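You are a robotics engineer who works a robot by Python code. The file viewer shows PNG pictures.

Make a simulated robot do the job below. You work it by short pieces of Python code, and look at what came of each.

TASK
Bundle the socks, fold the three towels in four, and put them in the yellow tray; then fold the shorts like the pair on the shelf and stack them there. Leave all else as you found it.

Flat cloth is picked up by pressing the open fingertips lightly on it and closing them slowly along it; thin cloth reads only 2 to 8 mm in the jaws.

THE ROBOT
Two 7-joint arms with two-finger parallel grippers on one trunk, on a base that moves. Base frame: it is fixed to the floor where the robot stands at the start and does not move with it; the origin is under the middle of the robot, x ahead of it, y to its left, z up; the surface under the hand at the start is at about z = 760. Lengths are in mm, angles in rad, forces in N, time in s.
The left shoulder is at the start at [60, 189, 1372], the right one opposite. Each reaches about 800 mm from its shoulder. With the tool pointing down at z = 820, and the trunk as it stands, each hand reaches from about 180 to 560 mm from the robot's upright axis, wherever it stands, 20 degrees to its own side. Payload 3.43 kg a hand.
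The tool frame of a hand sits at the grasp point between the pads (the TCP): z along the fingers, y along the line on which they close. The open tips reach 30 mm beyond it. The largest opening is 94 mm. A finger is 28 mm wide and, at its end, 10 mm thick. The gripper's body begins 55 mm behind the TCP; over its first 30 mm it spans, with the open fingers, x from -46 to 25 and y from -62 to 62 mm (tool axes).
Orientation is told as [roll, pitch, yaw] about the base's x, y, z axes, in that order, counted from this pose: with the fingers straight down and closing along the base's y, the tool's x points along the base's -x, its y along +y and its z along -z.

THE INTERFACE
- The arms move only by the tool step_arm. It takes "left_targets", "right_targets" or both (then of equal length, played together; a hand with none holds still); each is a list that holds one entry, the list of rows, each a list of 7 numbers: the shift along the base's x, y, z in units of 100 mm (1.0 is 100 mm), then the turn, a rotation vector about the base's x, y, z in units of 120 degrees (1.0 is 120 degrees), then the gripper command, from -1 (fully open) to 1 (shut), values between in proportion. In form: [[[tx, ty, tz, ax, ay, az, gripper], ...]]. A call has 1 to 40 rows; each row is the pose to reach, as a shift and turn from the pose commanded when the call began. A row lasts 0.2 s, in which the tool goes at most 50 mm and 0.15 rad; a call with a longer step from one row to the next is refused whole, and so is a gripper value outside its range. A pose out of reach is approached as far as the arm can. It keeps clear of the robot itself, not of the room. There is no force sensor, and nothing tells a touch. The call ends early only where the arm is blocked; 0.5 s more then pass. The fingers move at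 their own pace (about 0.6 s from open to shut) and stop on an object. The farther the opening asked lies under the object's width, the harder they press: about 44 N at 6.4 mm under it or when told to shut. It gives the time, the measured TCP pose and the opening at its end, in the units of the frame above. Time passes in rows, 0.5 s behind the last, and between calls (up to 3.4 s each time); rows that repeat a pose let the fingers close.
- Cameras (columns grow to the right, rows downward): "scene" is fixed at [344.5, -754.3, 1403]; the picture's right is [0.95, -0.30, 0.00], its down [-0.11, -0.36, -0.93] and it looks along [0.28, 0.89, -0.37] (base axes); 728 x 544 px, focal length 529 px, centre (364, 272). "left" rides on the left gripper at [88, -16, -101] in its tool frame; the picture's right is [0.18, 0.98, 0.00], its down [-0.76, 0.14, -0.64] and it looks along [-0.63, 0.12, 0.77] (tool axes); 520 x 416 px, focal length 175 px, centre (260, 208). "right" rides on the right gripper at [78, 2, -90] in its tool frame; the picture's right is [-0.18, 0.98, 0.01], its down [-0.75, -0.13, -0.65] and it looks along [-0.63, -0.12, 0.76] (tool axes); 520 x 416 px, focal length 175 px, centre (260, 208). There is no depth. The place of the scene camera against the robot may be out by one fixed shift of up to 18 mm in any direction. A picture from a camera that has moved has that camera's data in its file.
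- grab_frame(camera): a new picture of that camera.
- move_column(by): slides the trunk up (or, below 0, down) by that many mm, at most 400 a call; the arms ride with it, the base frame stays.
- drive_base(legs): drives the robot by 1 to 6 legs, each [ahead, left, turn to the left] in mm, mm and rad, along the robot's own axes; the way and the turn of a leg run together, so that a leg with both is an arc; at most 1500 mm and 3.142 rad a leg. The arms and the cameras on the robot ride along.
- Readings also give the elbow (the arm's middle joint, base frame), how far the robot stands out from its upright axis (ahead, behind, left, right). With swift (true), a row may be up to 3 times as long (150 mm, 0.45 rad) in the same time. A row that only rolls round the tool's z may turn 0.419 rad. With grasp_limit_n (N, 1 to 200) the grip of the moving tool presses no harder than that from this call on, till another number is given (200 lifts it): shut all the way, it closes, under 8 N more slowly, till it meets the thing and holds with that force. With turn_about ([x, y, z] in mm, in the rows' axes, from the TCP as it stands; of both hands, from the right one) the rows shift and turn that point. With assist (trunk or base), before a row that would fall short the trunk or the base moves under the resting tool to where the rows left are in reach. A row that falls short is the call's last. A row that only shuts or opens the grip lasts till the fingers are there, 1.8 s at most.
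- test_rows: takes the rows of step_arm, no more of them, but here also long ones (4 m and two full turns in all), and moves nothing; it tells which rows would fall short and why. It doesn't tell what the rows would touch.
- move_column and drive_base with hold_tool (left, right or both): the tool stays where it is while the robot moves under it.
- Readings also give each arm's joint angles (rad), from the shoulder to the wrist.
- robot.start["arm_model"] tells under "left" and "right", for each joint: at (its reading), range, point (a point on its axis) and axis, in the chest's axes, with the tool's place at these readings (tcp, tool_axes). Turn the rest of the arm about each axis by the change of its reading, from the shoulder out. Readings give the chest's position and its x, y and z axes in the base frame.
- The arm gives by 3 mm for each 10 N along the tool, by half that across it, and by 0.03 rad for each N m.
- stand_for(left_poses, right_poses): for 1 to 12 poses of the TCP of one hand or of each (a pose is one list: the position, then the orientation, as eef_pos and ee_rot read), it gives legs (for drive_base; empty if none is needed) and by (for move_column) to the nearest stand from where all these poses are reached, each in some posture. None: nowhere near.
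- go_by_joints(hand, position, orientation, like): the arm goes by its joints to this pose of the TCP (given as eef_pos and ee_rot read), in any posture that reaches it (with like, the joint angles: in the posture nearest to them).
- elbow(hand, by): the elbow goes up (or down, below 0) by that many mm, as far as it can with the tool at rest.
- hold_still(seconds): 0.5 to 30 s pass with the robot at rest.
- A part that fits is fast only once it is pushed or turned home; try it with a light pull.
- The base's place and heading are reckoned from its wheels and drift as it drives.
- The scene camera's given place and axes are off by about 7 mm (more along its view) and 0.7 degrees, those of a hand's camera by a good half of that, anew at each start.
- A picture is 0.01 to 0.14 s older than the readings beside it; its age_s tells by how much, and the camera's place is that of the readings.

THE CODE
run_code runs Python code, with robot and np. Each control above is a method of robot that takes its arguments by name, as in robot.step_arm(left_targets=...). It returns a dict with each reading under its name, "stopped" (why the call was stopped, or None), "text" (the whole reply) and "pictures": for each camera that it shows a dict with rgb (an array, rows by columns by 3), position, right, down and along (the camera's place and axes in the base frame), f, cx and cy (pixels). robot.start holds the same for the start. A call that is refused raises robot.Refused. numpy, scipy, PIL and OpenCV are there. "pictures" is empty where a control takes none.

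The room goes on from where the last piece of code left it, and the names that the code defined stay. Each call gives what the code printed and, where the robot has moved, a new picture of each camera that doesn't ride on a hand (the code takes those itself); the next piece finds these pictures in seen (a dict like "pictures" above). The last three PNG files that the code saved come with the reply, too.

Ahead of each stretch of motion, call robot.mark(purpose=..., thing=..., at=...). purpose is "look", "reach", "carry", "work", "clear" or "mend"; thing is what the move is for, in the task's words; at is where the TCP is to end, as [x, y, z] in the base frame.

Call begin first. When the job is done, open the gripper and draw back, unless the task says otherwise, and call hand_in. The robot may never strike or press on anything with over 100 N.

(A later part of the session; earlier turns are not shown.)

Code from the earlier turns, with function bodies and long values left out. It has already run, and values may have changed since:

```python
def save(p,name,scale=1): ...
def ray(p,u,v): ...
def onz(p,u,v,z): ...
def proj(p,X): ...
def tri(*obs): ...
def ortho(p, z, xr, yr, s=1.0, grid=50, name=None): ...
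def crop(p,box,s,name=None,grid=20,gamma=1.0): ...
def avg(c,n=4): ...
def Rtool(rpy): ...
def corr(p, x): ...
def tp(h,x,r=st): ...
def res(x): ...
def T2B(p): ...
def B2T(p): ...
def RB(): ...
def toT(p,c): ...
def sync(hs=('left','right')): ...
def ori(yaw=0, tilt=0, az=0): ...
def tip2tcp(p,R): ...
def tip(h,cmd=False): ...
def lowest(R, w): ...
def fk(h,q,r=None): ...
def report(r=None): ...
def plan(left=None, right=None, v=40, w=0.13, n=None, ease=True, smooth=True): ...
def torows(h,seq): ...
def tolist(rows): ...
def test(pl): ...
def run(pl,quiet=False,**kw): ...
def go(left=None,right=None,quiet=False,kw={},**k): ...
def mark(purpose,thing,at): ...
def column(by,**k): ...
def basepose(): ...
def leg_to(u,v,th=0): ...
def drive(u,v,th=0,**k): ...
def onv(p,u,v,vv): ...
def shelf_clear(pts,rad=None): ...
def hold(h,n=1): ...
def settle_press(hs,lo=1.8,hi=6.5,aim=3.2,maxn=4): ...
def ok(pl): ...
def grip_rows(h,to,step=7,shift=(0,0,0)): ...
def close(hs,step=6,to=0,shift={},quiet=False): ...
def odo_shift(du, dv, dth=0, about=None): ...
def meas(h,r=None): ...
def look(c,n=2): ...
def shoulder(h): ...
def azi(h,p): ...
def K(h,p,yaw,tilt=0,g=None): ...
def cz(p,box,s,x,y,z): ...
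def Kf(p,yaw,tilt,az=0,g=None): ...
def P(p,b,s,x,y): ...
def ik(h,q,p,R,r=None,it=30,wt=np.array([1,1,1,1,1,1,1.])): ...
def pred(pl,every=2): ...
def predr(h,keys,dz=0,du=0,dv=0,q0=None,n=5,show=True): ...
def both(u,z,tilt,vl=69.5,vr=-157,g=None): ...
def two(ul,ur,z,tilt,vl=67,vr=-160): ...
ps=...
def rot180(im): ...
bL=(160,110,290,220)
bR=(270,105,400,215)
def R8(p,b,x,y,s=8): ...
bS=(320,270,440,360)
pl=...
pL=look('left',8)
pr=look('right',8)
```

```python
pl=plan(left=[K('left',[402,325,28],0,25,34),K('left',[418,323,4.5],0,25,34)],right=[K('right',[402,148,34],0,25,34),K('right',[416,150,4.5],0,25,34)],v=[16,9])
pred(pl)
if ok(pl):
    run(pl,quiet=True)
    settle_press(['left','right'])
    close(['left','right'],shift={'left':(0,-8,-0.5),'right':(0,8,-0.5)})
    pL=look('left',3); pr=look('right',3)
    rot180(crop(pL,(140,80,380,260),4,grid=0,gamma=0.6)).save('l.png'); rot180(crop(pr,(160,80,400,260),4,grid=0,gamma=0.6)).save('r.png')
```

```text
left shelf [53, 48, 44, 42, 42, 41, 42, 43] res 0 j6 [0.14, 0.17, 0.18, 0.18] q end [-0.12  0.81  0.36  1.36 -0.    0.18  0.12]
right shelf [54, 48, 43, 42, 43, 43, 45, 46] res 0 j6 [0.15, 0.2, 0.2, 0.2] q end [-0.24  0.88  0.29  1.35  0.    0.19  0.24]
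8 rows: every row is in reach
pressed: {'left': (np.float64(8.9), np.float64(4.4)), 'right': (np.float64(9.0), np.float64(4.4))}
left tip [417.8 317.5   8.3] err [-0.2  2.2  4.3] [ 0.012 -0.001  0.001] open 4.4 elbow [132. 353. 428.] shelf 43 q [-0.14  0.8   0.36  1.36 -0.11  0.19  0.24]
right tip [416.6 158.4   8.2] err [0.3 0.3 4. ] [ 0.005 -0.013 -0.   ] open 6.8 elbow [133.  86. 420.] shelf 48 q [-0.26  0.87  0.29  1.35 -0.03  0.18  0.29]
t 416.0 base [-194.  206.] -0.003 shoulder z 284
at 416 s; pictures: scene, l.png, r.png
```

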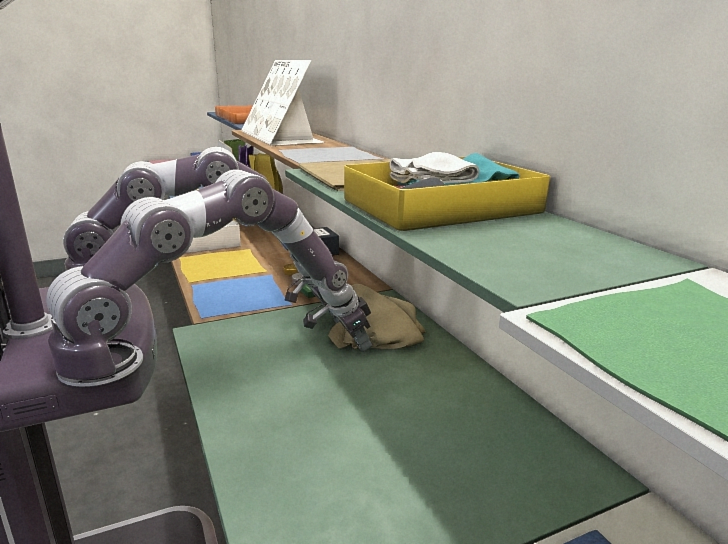

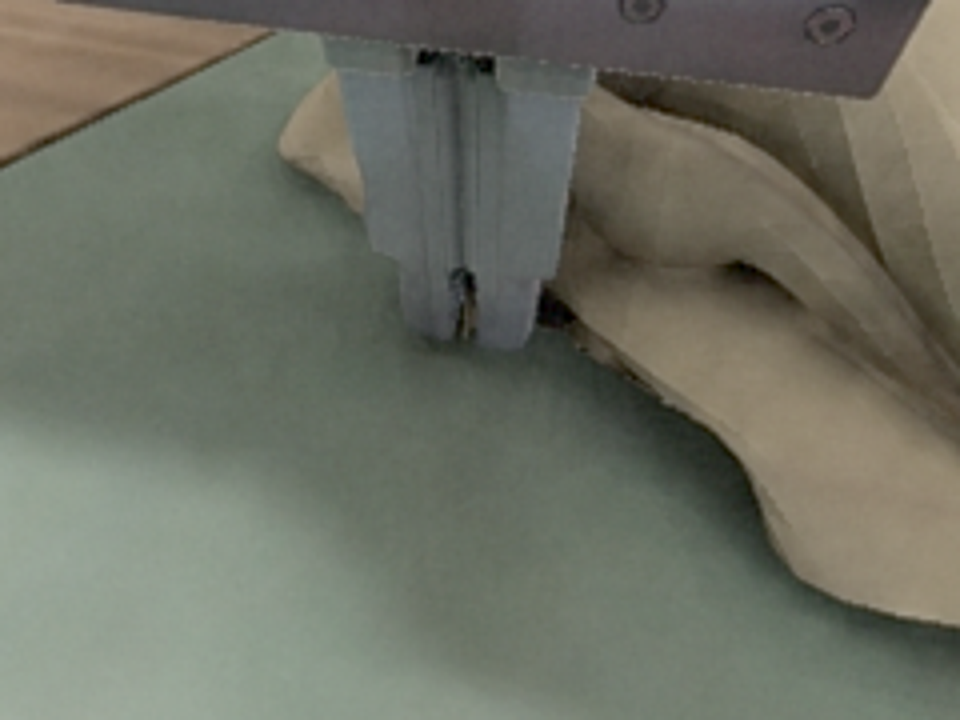

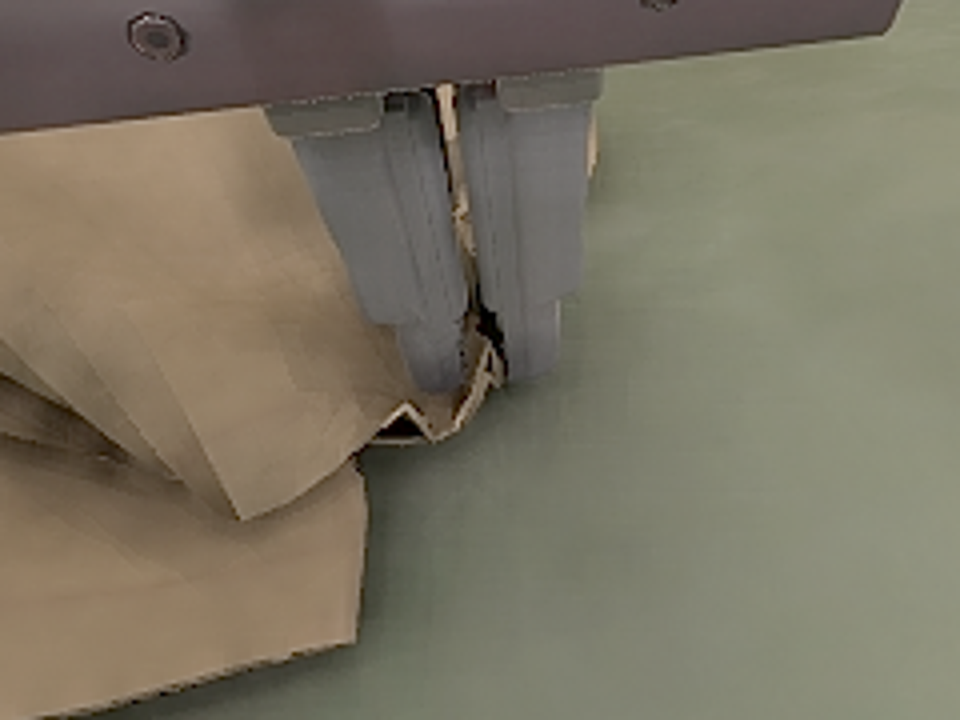

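```python
mark('work','shorts',[240,180,260])
pl=plan(left=[K('left',[395,315,40],0,25),K('left',[310,305,130],0,21),K('left',[245,295,250],0,17)],right=[K('right',[394,148,40],0,25),K('right',[310,115,130],0,21),K('right',[245,85,250],0,17)],v=[18,32,34])
pred(pl)
if ok(pl):
    run(pl)
    pL=look('left',3); pr=look('right',3); ps=look('scene',3)
    rot180(crop(pL,(0,0,520,280),2,grid=0,gamma=0.8)).save('l.png'); rot180(crop(pr,(0,0,520,280),2,grid=0,gamma=0.8)).save('r.png'); crop(ps,(230,230,430,390),5,'c1.png',grid=0)
```

```text
left shelf [43, 43, 43, 42, 44, 47, 50, 52, 54, 56, 66, 74, 80] res 0 j6 [0.19, 0.18, 0.22, 0.29, 0.42, 0.61, 0.74] q end [-0.25  0.03  0.21  1.87 -0.    0.74  0.25]
right shelf [47, 46, 45, 45, 46, 49, 51, 54, 56, 57, 66, 75, 80] res 0 j6 [0.21, 0.2, 0.22, 0.28, 0.4, 0.58, 0.71] q end [-0.18  0.04  0.17  1.92  0.    0.71  0.18]
13 rows: every row is in reach
left tip [245.5 294.6 249.6] err [ 0.6 -0.7 -0.4] [0.009 0.003 0.004] open 3.9 elbow [-66. 373. 589.] shelf 82 q [-0.26  0.01  0.22  1.87 -0.02  0.74  0.27]
right tip [244.6  84.8 248.9] err [-0.6 -0.3 -1.2] [ 0.003 -0.006 -0.004] open 4.9 elbow [-70.  26. 592.] shelf 84 q [-0.18  0.01  0.19  1.93  0.    0.7   0.18]
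t 419.1 base [-194.  206.] -0.003 shoulder z 284
at 421 s; pictures: scene, l.png, r.png, c1.png
```

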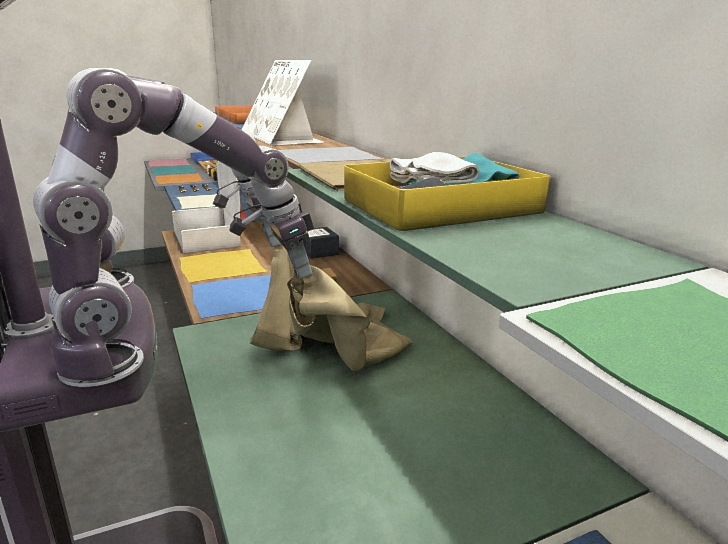

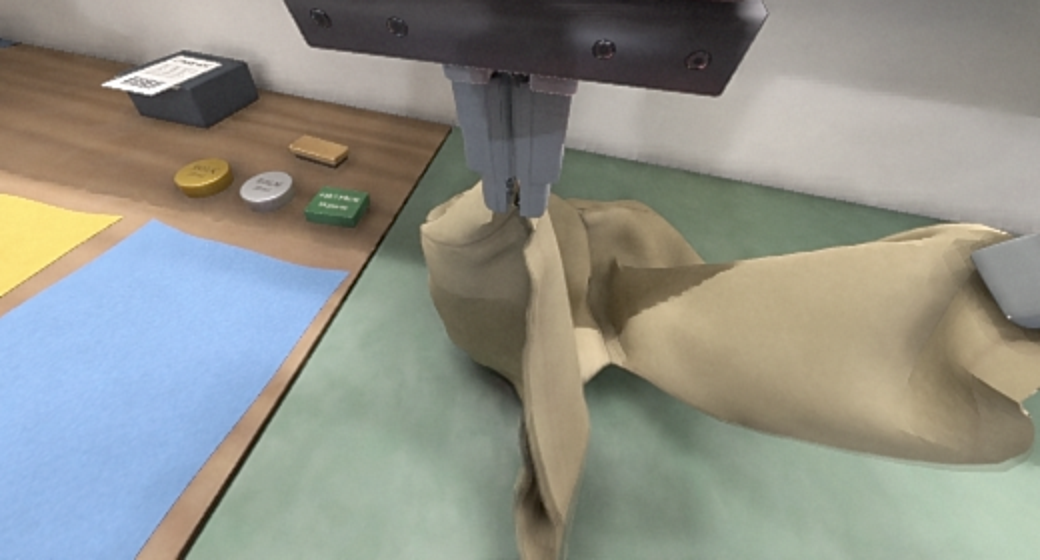

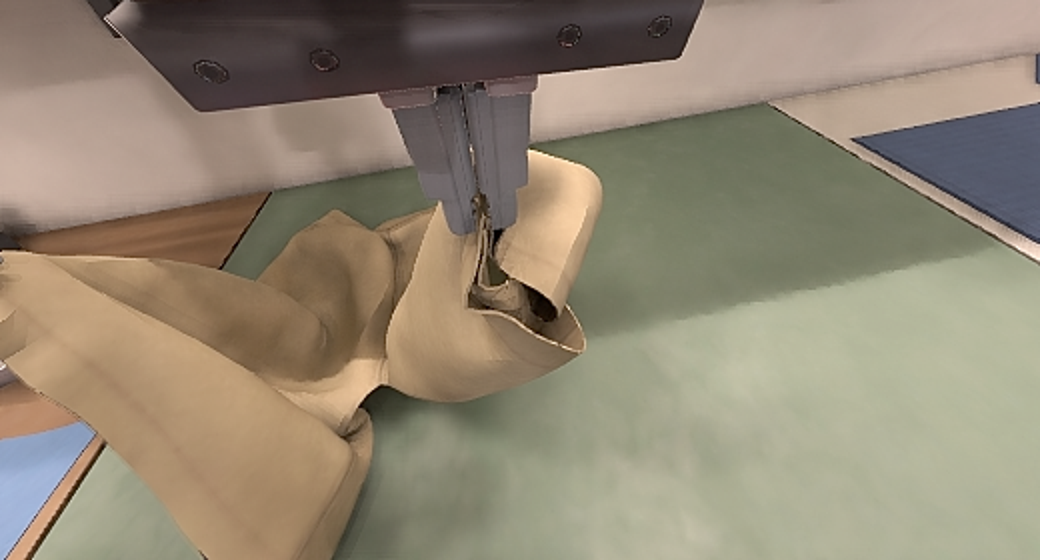

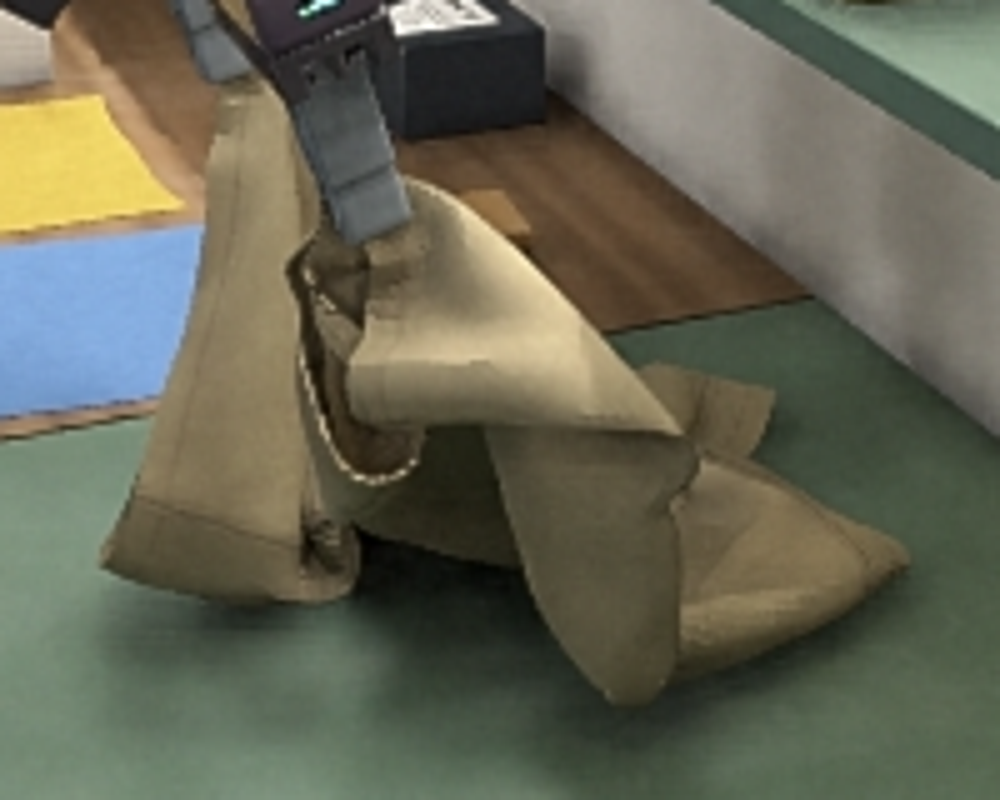

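```python
drive(-300,95)
pl=plan(left=[K('left',[135,310,262],0,16)],right=[K('right',[135,-130,262],0,16)],v=24)
pred(pl)
if ok(pl):
    run(pl)
    pL=look('left',3); pr=look('right',3); ps=look('scene',3)
    rot180(crop(pL,(0,0,520,280),2,grid=0,gamma=0.8)).save('l.png'); rot180(crop(pr,(0,0,520,280),2,grid=0,gamma=0.8)).save('r.png'); crop(ps,(190,230,430,450),4.3,'c1.png',grid=0)
```

```text
left tip [139.4 183.9 249.9] err [0. 0. 0.] [0. 0. 0.] open 3.9 elbow [-173.  262.  590.] shelf 187 q [-0.25  0.01  0.23  1.87 -0.01  0.74  0.26]
right tip [139.  -25.7 249. ] err [0. 0. 0.] [0. 0. 0.] open 4.9 elbow [-175.  -84.  591.] shelf 188 q [-0.18  0.02  0.19  1.93  0.    0.7   0.18]
t 423.0 base [-301.   92.] -0.001 shoulder z 284
left shelf [185, 186, 186, 187, 188, 189, 189] res 0 j6 [0.74, 0.76, 0.78, 0.79] q end [ 0.08 -0.02  0.21  1.88  0.    0.79 -0.08]
right shelf [186, 187, 187, 187, 188, 188, 188] res 0 j6 [0.7, 0.73, 0.75, 0.77] q end [ 0.09  0.    0.17  1.92 -0.    0.77 -0.09]
7 rows: every row is in reach
left tip [134.8 310.9 261.3] err [-0.3  0.9 -0.7] [-0.001 -0.003 -0.002] open 3.9 elbow [-186.  286.  593.] shelf 192 q [ 0.08 -0.04  0.22  1.89  0.    0.79 -0.08]
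right tip [ 135.5 -129.2  261.4] err [ 0.5  0.9 -0.5] [-0.003  0.002 -0.004] open 4.9 elbow [-182. -101.  594.] shelf 190 q [ 0.08 -0.    0.18  1.92 -0.    0.77 -0.08]
t 425.7 base [-301.   93.] -0.001 shoulder z 284
at 426 s; pictures: scene, l.png, r.png, c1.png
```

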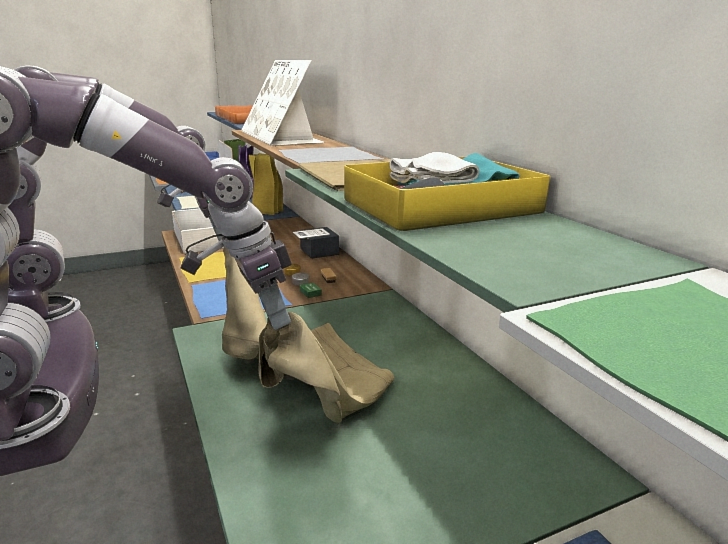

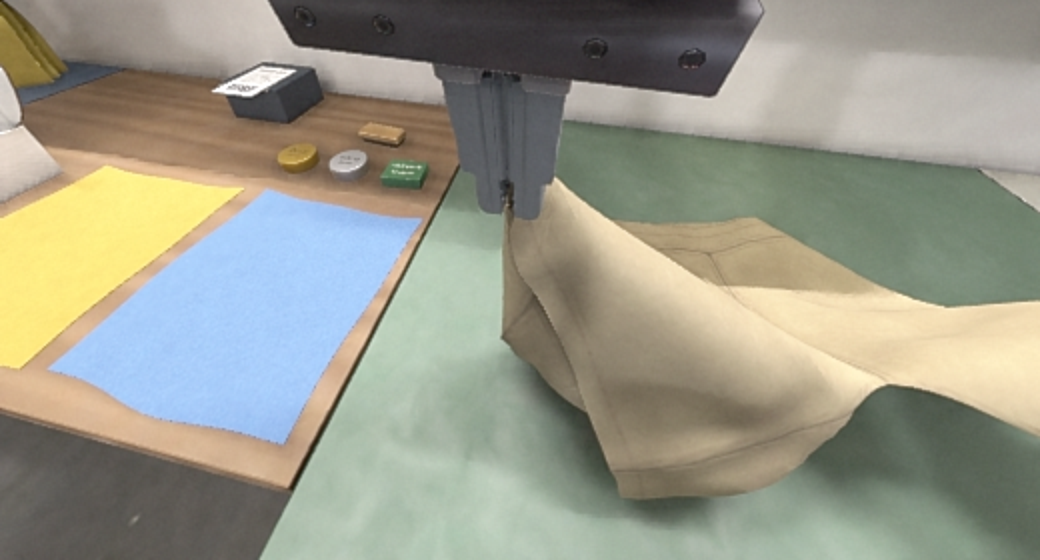

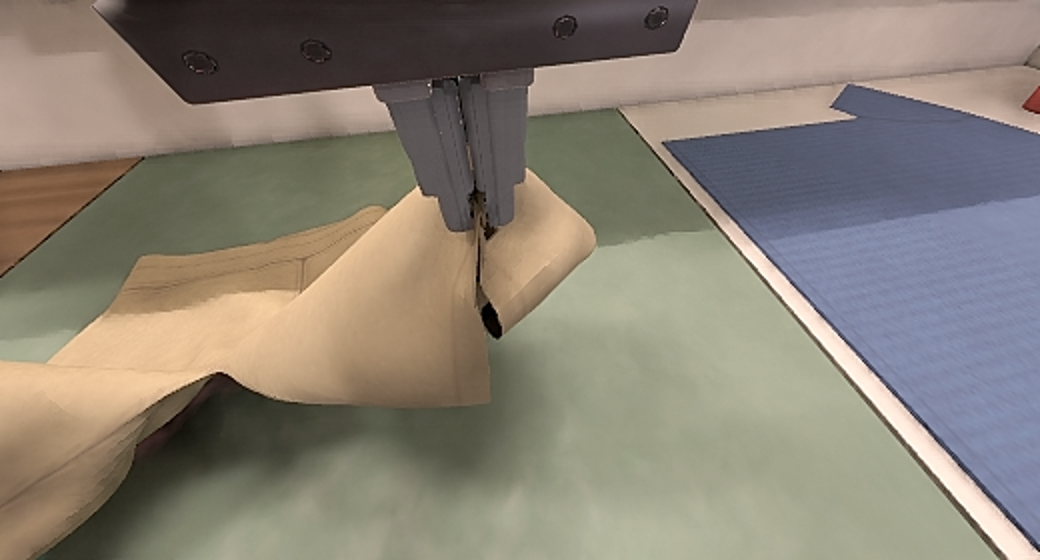

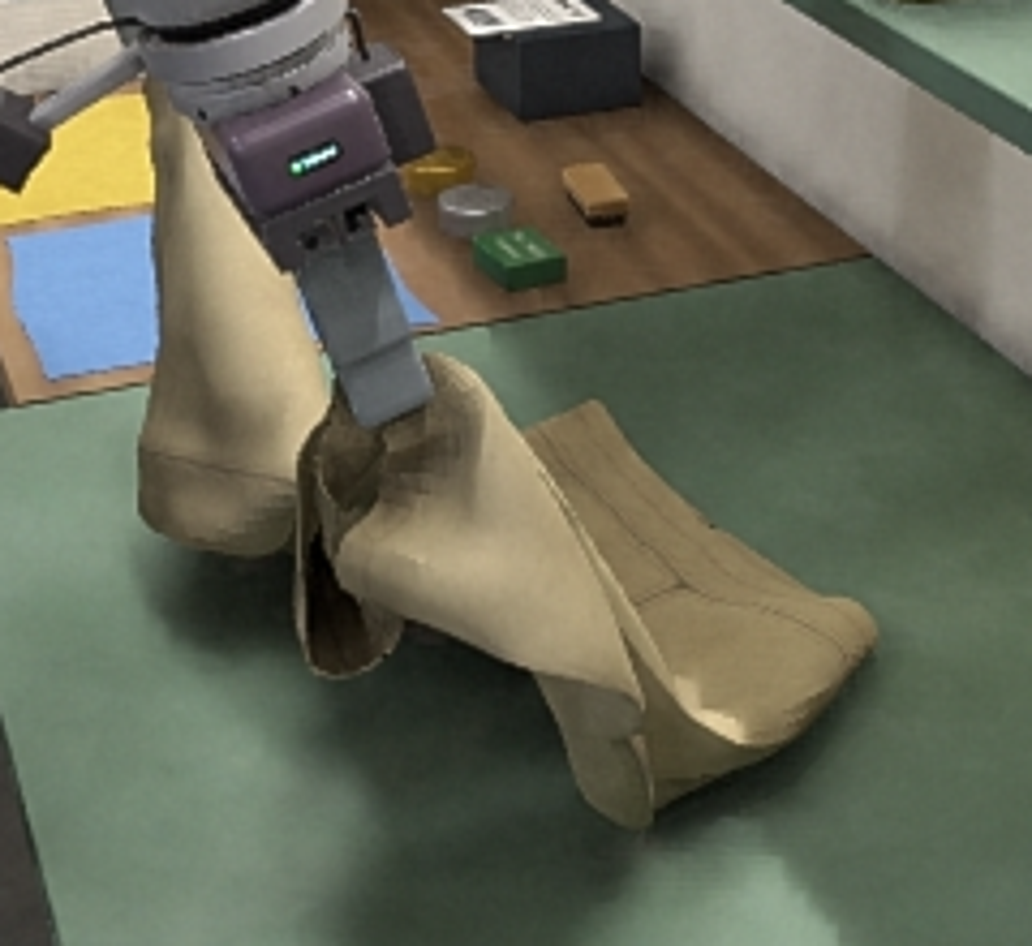

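```python
pL=look('left',6); pr=look('right',6); ps=look('scene',6)
ortho(ps,5,(150,520),(-120,380),2,name='o1.png'); ortho(pr,5,(150,520),(-120,380),2,name='o2.png'); ortho(pL,5,(150,520),(-120,380),2,name='o3.png')
```

```text
at 426 s; pictures: o1.png, o2.png, o3.png
```

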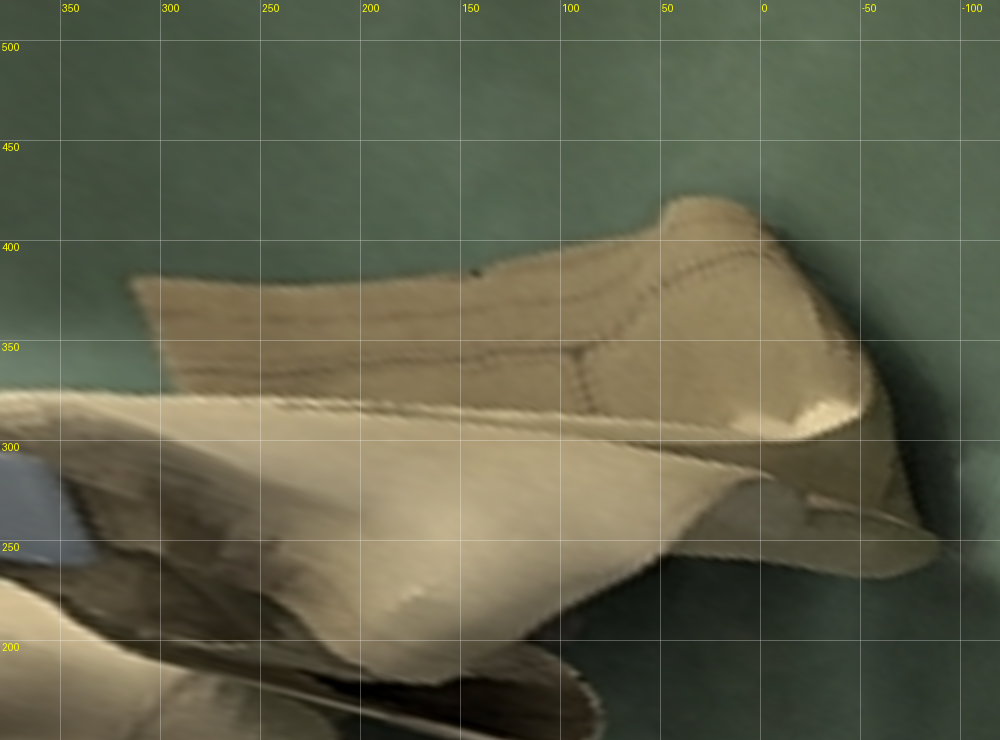

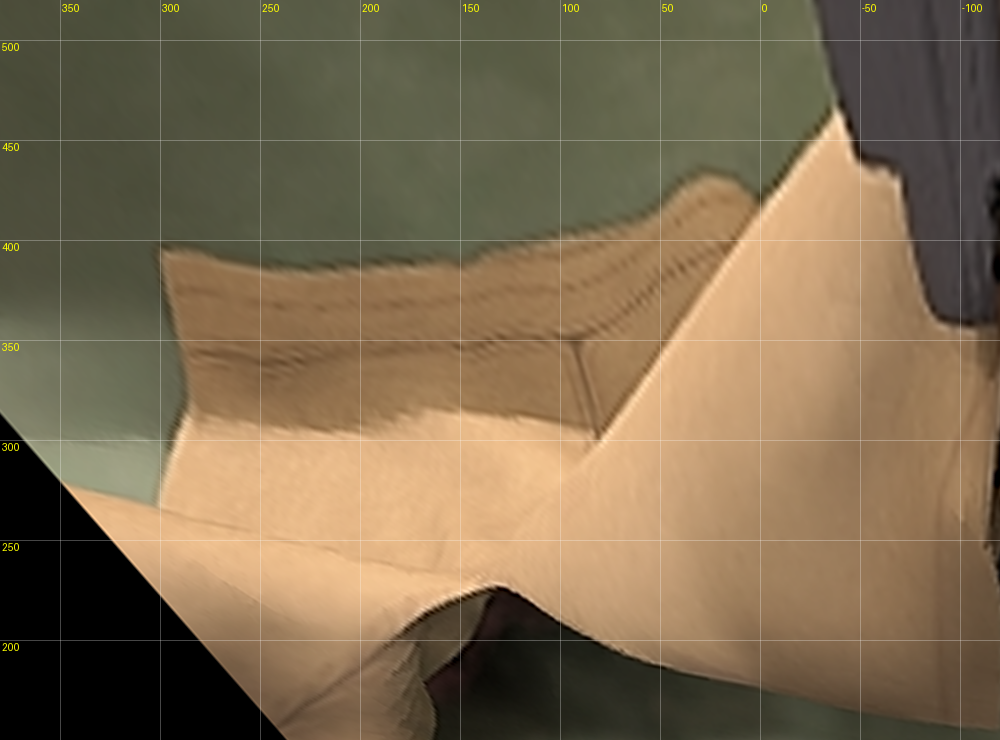

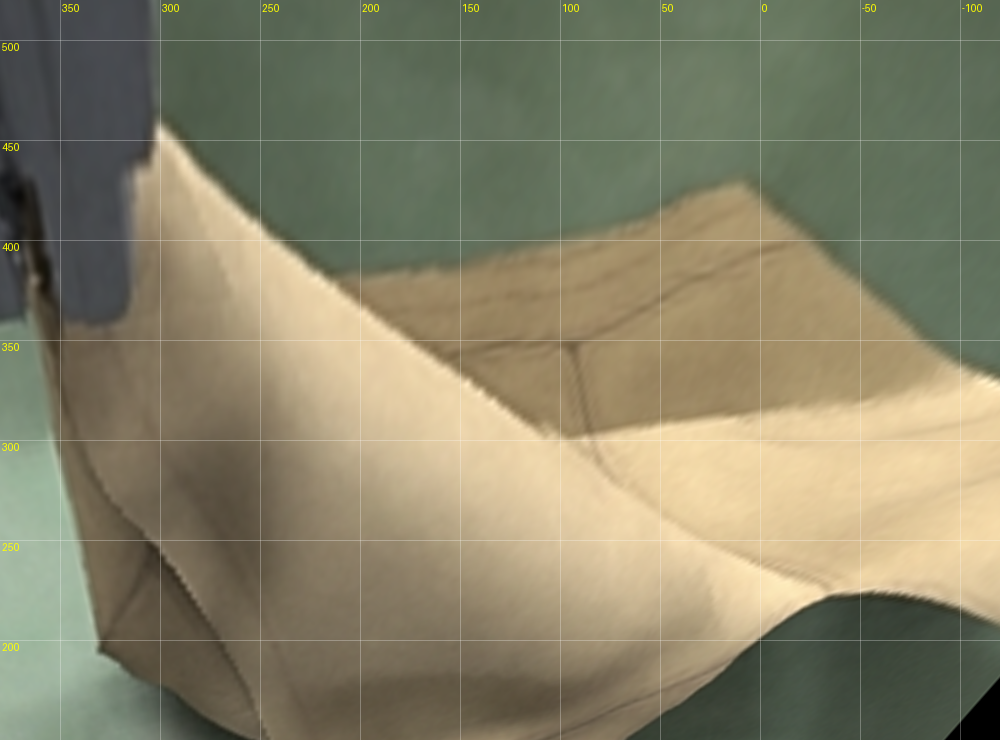

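```python
pl=plan(left=[K('left',[62,330,165],0,6),K('left',[22,345,70],0,-3),K('left',[20,350,36],0,-4)],right=[K('right',[62,-140,165],0,6),K('right',[22,-150,75],0,-3),K('right',[20,-152,45],0,-4)],v=[30,26,14])
pred(pl)
if ok(pl):
    run(pl)
    pL=look('left',3); pr=look('right',3); ps=look('scene',3)
    rot180(crop(pL,(0,0,520,280),2,grid=0,gamma=0.8)).save('l.png'); rot180(crop(pr,(0,0,520,280),2,grid=0,gamma=0.8)).save('r.png'); crop(ps,(170,290,430,500),4,'c1.png',grid=0)
```

```text
left shelf [193, 202, 213, 223, 231, 241, 249, 254, 255, 256, 259, 260, 261] res 0 j6 [0.78, 0.71, 0.64, 0.54, 0.46, 0.4, 0.37] q end [ 0.26  0.24  0.56  2.05 -0.    0.37 -0.26]
right shelf [193, 202, 213, 223, 232, 241, 250, 254, 255, 255, 258, 259, 259] res 0 j6 [0.76, 0.69, 0.61, 0.51, 0.44, 0.38, 0.36] q end [ 0.21  0.25  0.51  2.09  0.    0.36 -0.21]
13 rows: every row is in reach
left tip [ 20.  350.1  35.4] err [-0.1  0.1 -0.6] [-0.    -0.003  0.002] open 3.9 elbow [-75. 326. 526.] shelf 263 q [ 0.26  0.22  0.57  2.05  0.    0.36 -0.26]
right tip [  19.9 -151.2   45.6] err [-0.   0.8  0.6] [0.001 0.002 0.003] open 4.9 elbow [ -74. -132.  531.] shelf 261 q [ 0.21  0.24  0.52  2.1   0.    0.36 -0.22]
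t 429.5 base [-301.   93.] -0.001 shoulder z 284
at 429 s; pictures: scene, l.png, r.png, c1.png
```

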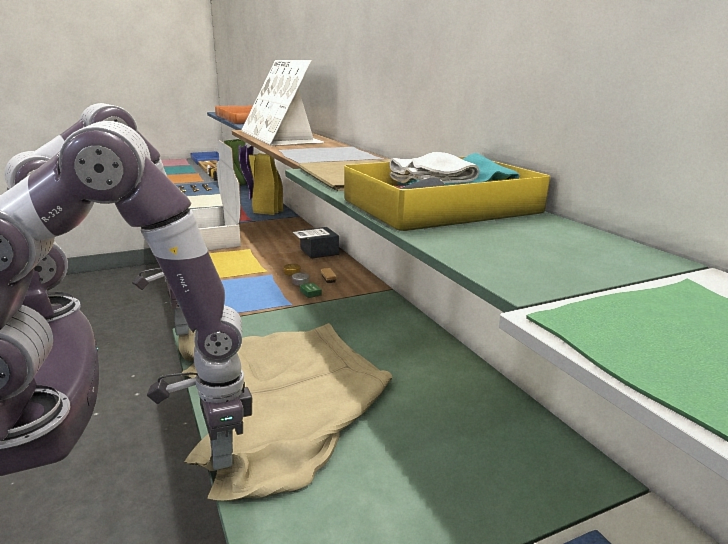

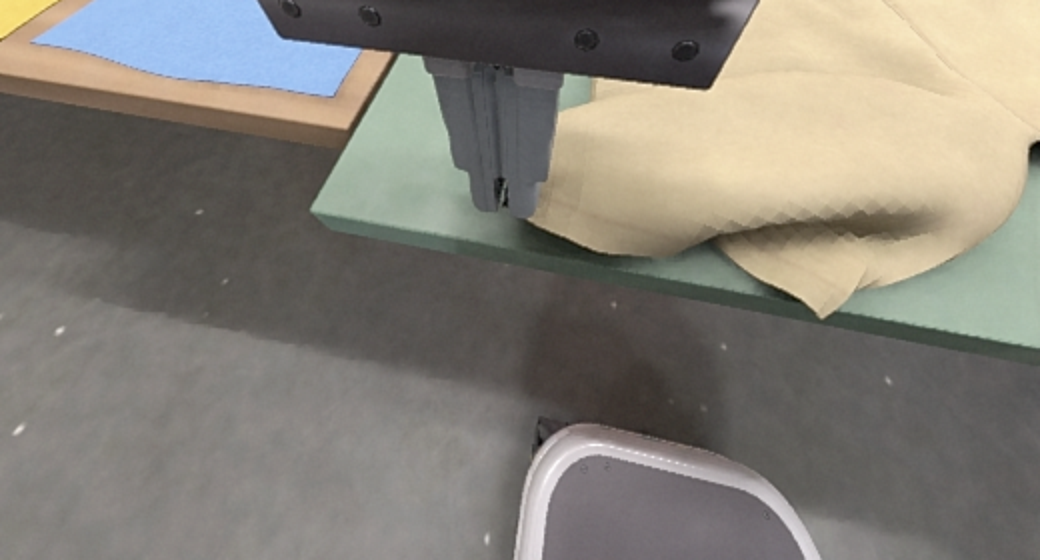

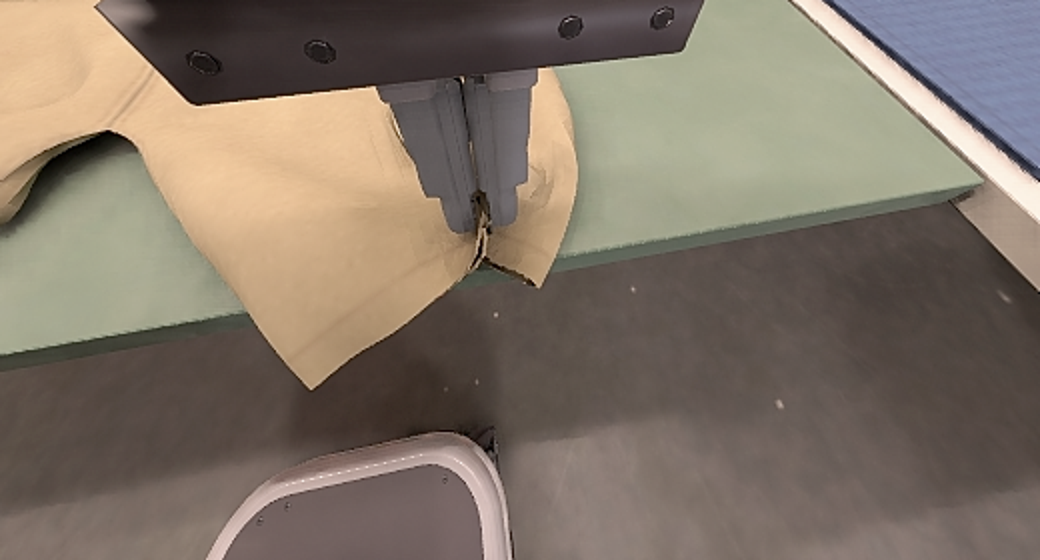

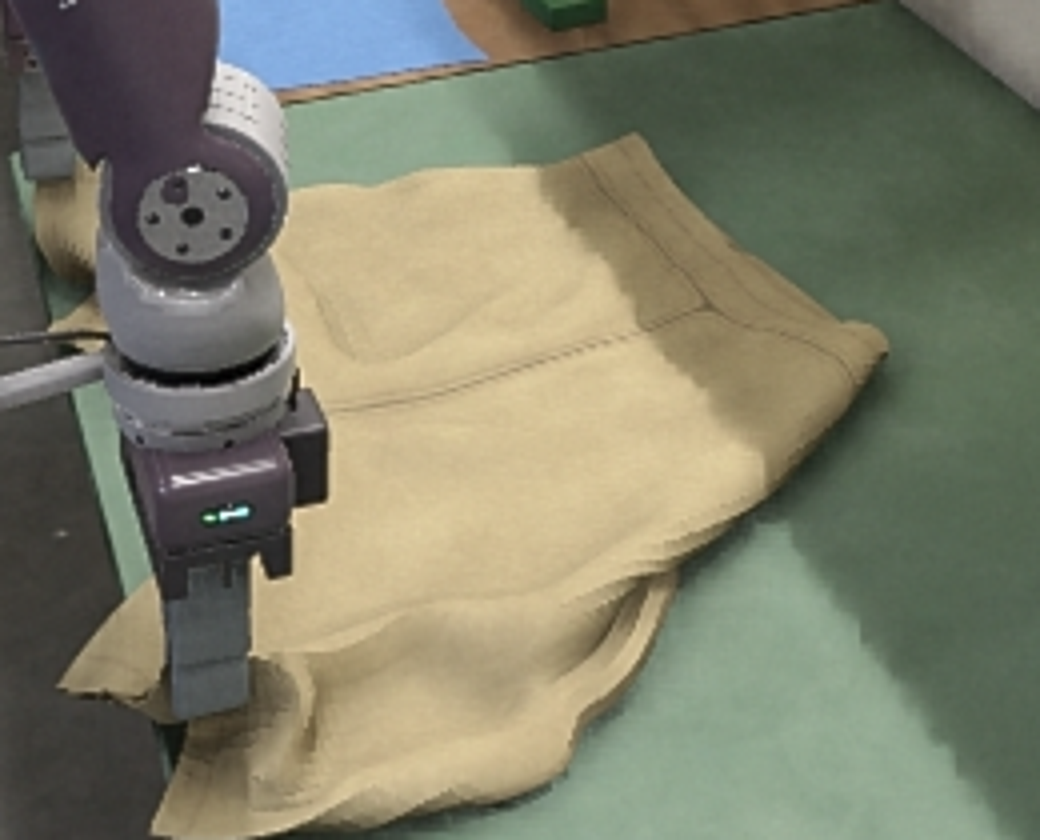

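```python
mark('clear','shorts',[200,100,190])
close(['left','right'],step=12,to=40,shift={'left':(0,0,6),'right':(0,0,6)},quiet=True)
mark('reach','shorts',[385,285,6])
pl=plan(left=[K('left',[30,352,90],0,-2,40),K('left',[120,335,170],0,10,40),K('left',[215,310,185],0,18,40)],right=[K('right',[30,-150,100],0,-2,40),K('right',[120,-110,175],0,10,40),K('right',[215,-50,185],0,18,40)],v=[20,36,36])
pred(pl)
if ok(pl):
    run(pl)
    pL=look('left',3); pr=look('right',3); ps=look('scene',3)
    ortho(ps,6,(-80,480),(-280,440),1.45,name='o1.png'); ortho(pL,6,(-80,480),(-280,440),1.45,name='o2.png'); ortho(pr,6,(-80,480),(-280,440),1.45,name='o3.png')
```

```text
left shelf [258, 255, 249, 246, 232, 208, 186, 164, 142, 123, 114] res 0 j6 [0.4, 0.49, 0.57, 0.61, 0.6, 0.58] q end [ 0.06  0.25  0.3   1.7  -0.    0.58 -0.06]
right shelf [257, 254, 248, 246, 232, 208, 186, 165, 142, 124, 114] res 0 j6 [0.4, 0.49, 0.57, 0.6, 0.58, 0.56] q end [-0.1   0.29  0.25  1.72  0.    0.56  0.1 ]
11 rows: every row is in reach
left tip [214.9 310.6 184.4] err [-0.1  0.5 -0.5] [0.003 0.003 0.   ] open 40.0 elbow [-92. 291. 557.] shelf 116 q [ 0.06  0.24  0.3   1.7  -0.    0.58 -0.06]
right tip [215.7 -48.6 185.6] err [0.9 1.4 0.7] [0.    0.006 0.001] open 39.8 elbow [-88. -80. 556.] shelf 115 q [-0.1   0.28  0.26  1.72  0.    0.58  0.1 ]
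t 433.5 base [-301.   93.] -0.001 shoulder z 284
at 433 s; pictures: scene, o1.png, o2.png, o3.png
```

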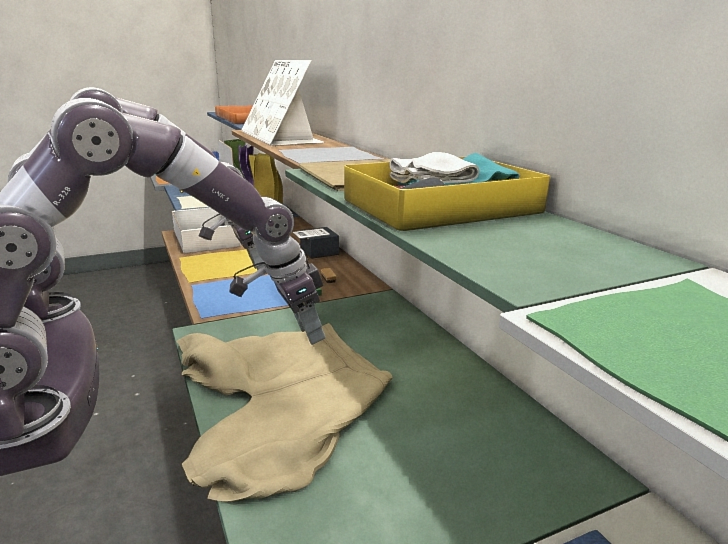

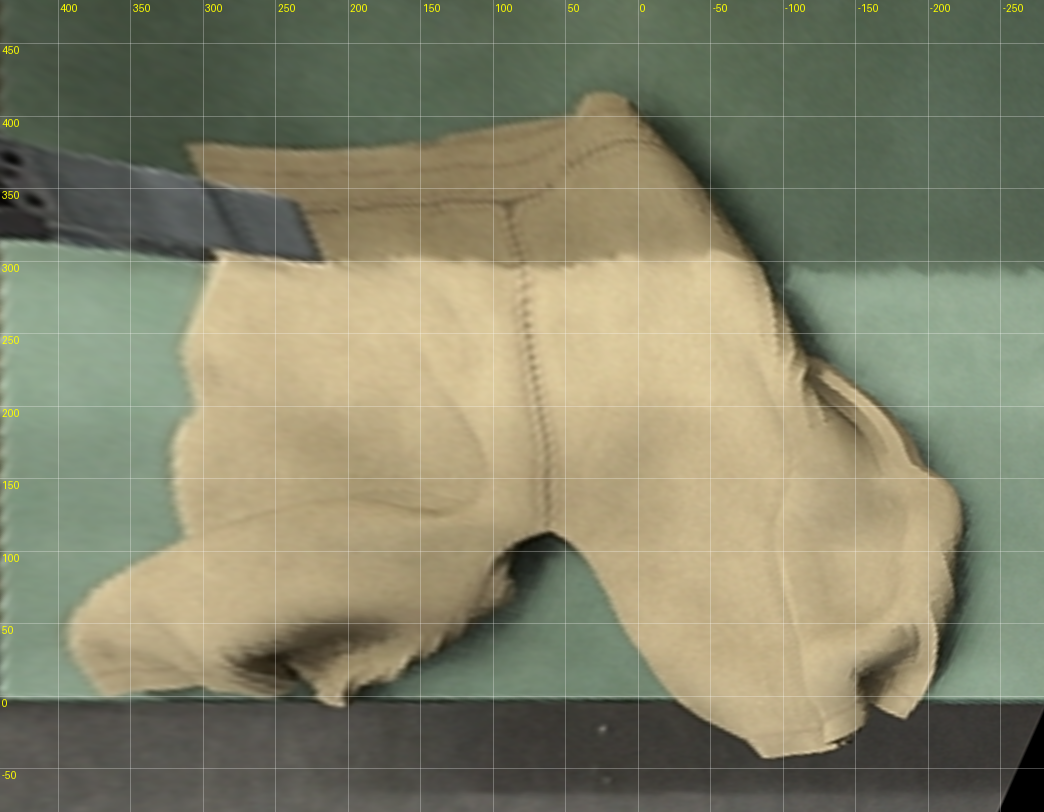

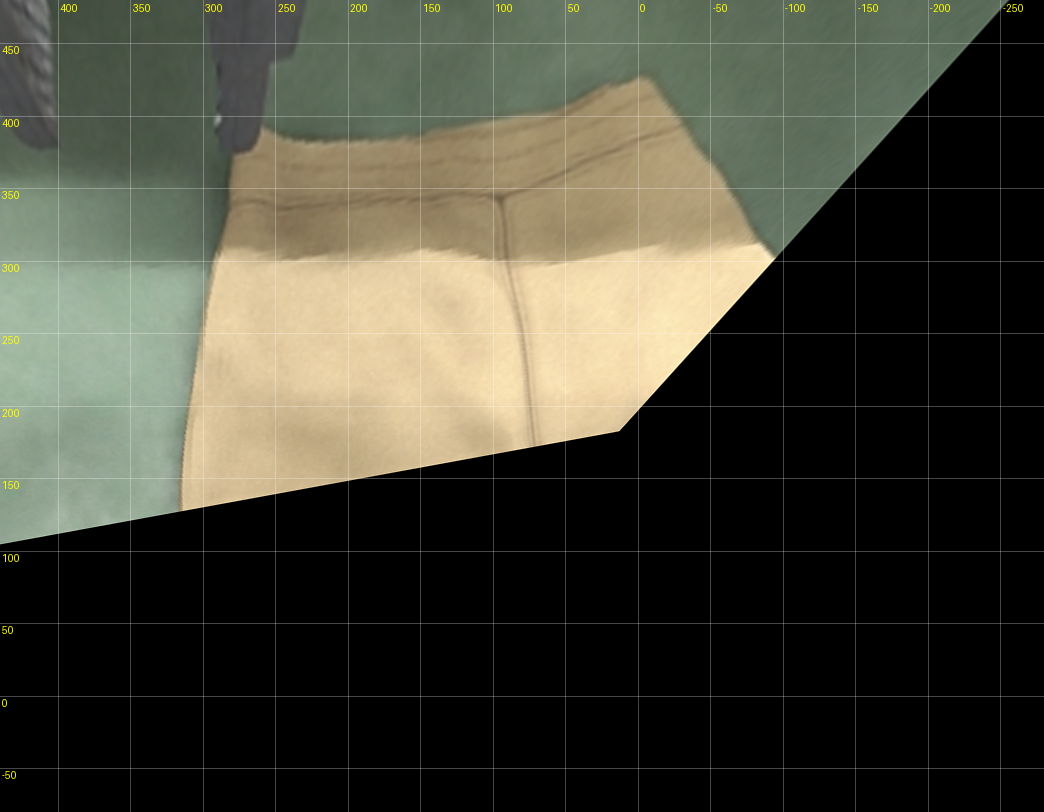

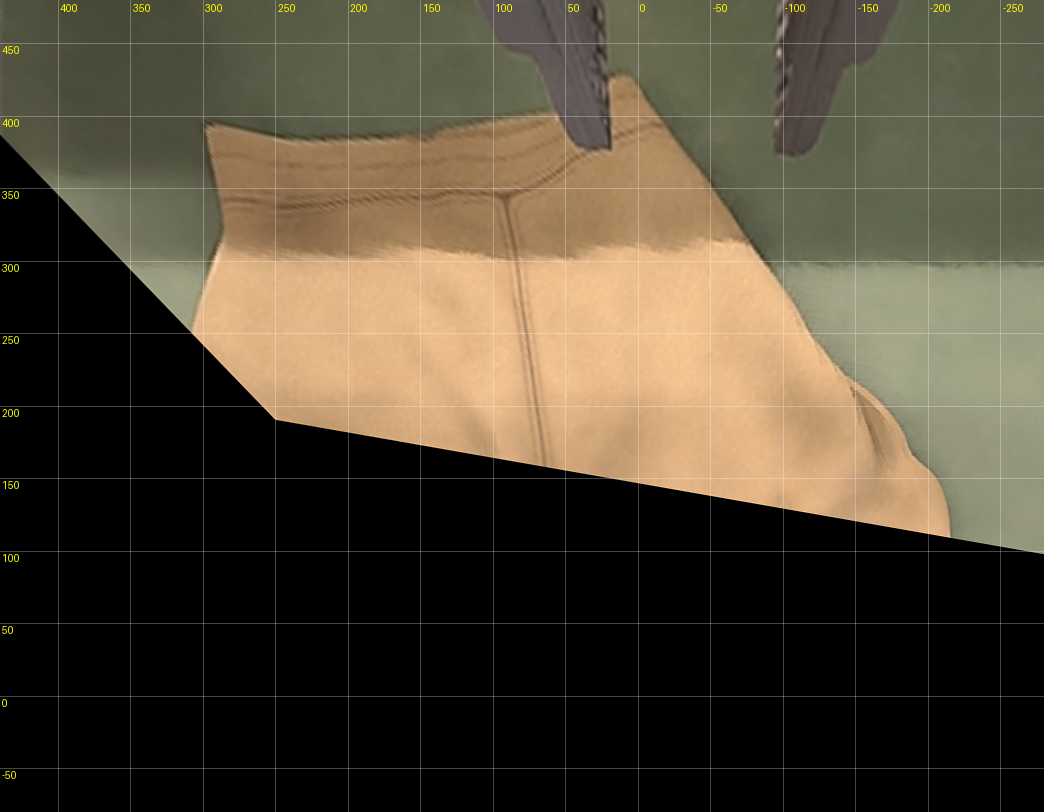

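```python
pl=plan(left=[K('left',[300,292,115],0,22,38),K('left',[352,285,52],0,25,38)],right=[Kf([305,-8,125],8,22,10,44),Kf([366,8,66],12,27,12,46)],v=[36,24])
pred(pl)
if ok(pl):
    run(pl)
    pL=look('left',4); pr=look('right',4)
    ortho(pL,4,(280,460),(180,380),4.5,grid=20,name='o1.png'); ortho(pr,12,(280,460),(-100,120),4.5,grid=20,name='o2.png'); rot180(crop(pr,(100,20,460,260),2.8,grid=0,gamma=0.7)).save('r.png')
```

```text
left shelf [105, 91, 80, 74, 70, 68, 72, 78, 80] res 0 j6 [0.57, 0.5, 0.44, 0.4, 0.38] q end [ 0.01  0.82  0.29  1.22 -0.    0.38 -0.01]
right shelf [105, 90, 77, 67, 61, 59, 63, 68, 71] res 0 j6 [0.55, 0.52, 0.48, 0.43, 0.4] q end [-0.16  0.89  0.22  1.17  0.06  0.4  -0.09]
9 rows: every row is in reach
left tip [352.3 286.2  51.1] err [ 0.5  1.2 -0.8] [-0.001  0.005  0.001] open 40.0 elbow [ 32. 284. 434.] shelf 80 q [ 0.01  0.81  0.3   1.23  0.    0.38 -0.01]
right tip [367.    8.9  65.8] err [ 1.   1.1 -0.1] [-0.004  0.002 -0.002] open 43.7 elbow [ 35. -50. 427.] shelf 70 q [-0.17  0.88  0.22  1.17  0.04  0.4  -0.08]
t 435.8 base [-301.   93.] -0.001 shoulder z 284
at 436 s; pictures: scene, o1.png, o2.png, r.png
```

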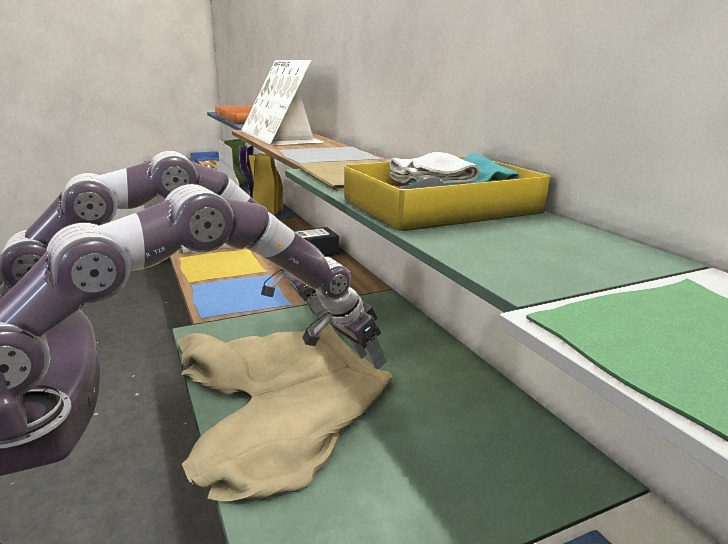

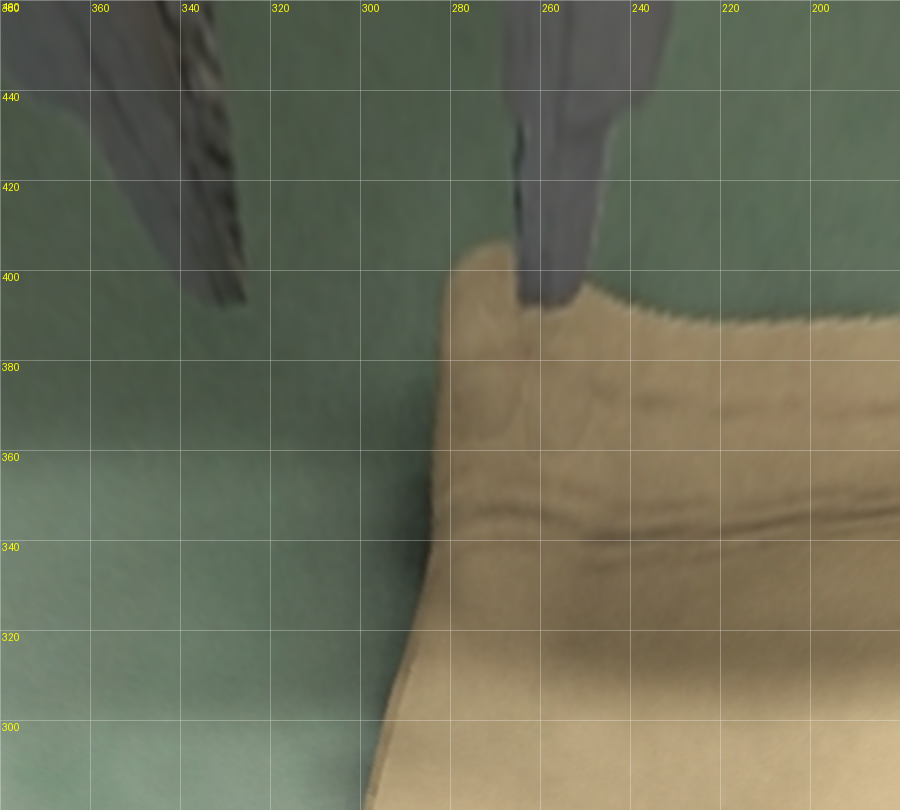

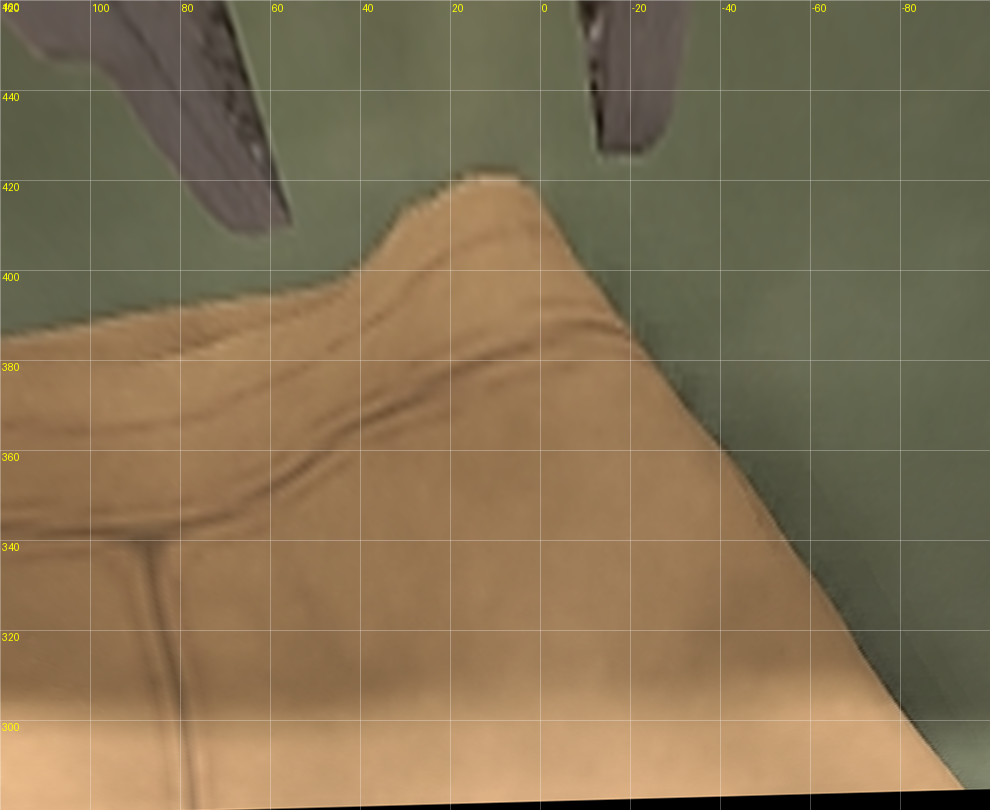

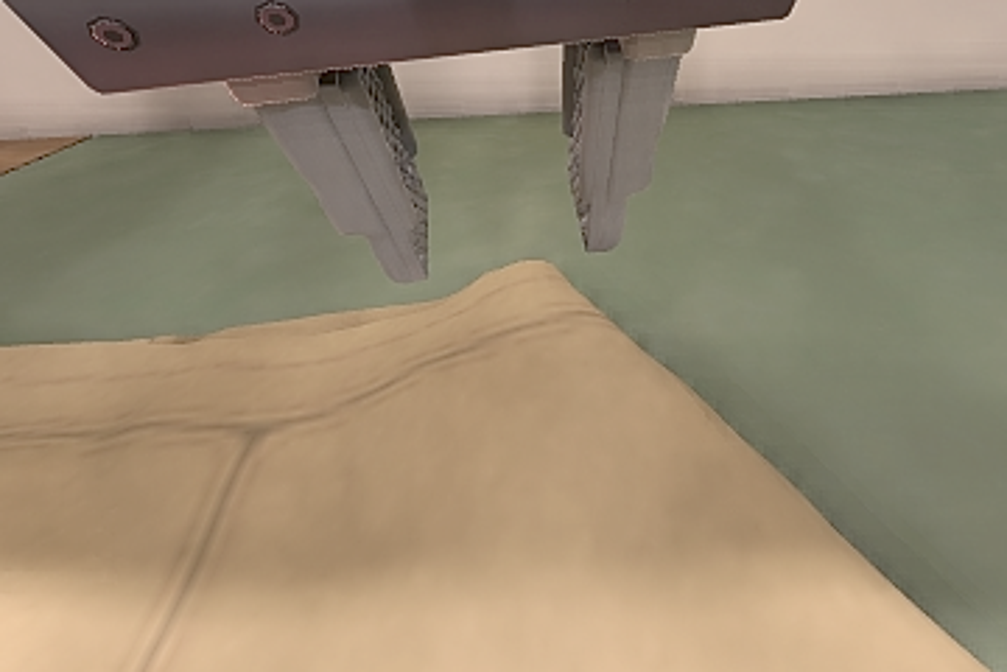

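```python
pl=plan(left=[K('left',[366,272,28],0,25,40),K('left',[376,269,4.5],0,25,40)],right=[Kf([386,2,38],14,27,14,46),Kf([397,2,5.5],14,27,14,46)],v=[16,9])
pred(pl)
if ok(pl):
    run(pl,quiet=True)
    settle_press(['left','right'])
    close(['left','right'],shift={'left':(0,-12,-0.5),'right':(-3,12,-0.5)})
    pL=look('left',3); pr=look('right',3)
    rot180(crop(pL,(140,80,380,260),4,grid=0,gamma=0.7)).save('l.png'); rot180(crop(pr,(160,80,400,260),4,grid=0,gamma=0.7)).save('r.png')
```

```text
left shelf [81, 84, 87, 90, 92, 94, 96, 97] res 0 j6 [0.37, 0.38, 0.38, 0.38] q end [-0.02  1.01  0.26  1.06 -0.    0.38  0.02]
right shelf [72, 75, 78, 83, 88, 92, 95, 96] res 0 j6 [0.4, 0.42, 0.43, 0.43] q end [-0.13  1.14  0.17  0.94  0.12  0.43 -0.21]
8 rows: every row is in reach
pressed: {'left': (np.float64(10.7), np.float64(6.1)), 'right': (np.float64(10.7), np.float64(5.2))}
left tip [377.3 257.9  10.8] err [1.2 0.8 6.7] [ 0.002 -0.005 -0.001] open 4.4 elbow [ 52. 269. 388.] shelf 94 q [-0.04  1.    0.26  1.06 -0.03  0.39  0.06]
right tip [395.4  13.9  10.9] err [ 1.3 -0.1  5.8] [-0.    -0.007 -0.001] open 7.5 elbow [ 59. -48. 364.] shelf 96 q [-0.16  1.12  0.18  0.95  0.09  0.42 -0.16]
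t 439.5 base [-301.   93.] -0.001 shoulder z 284
at 439 s; pictures: scene, l.png, r.png
```

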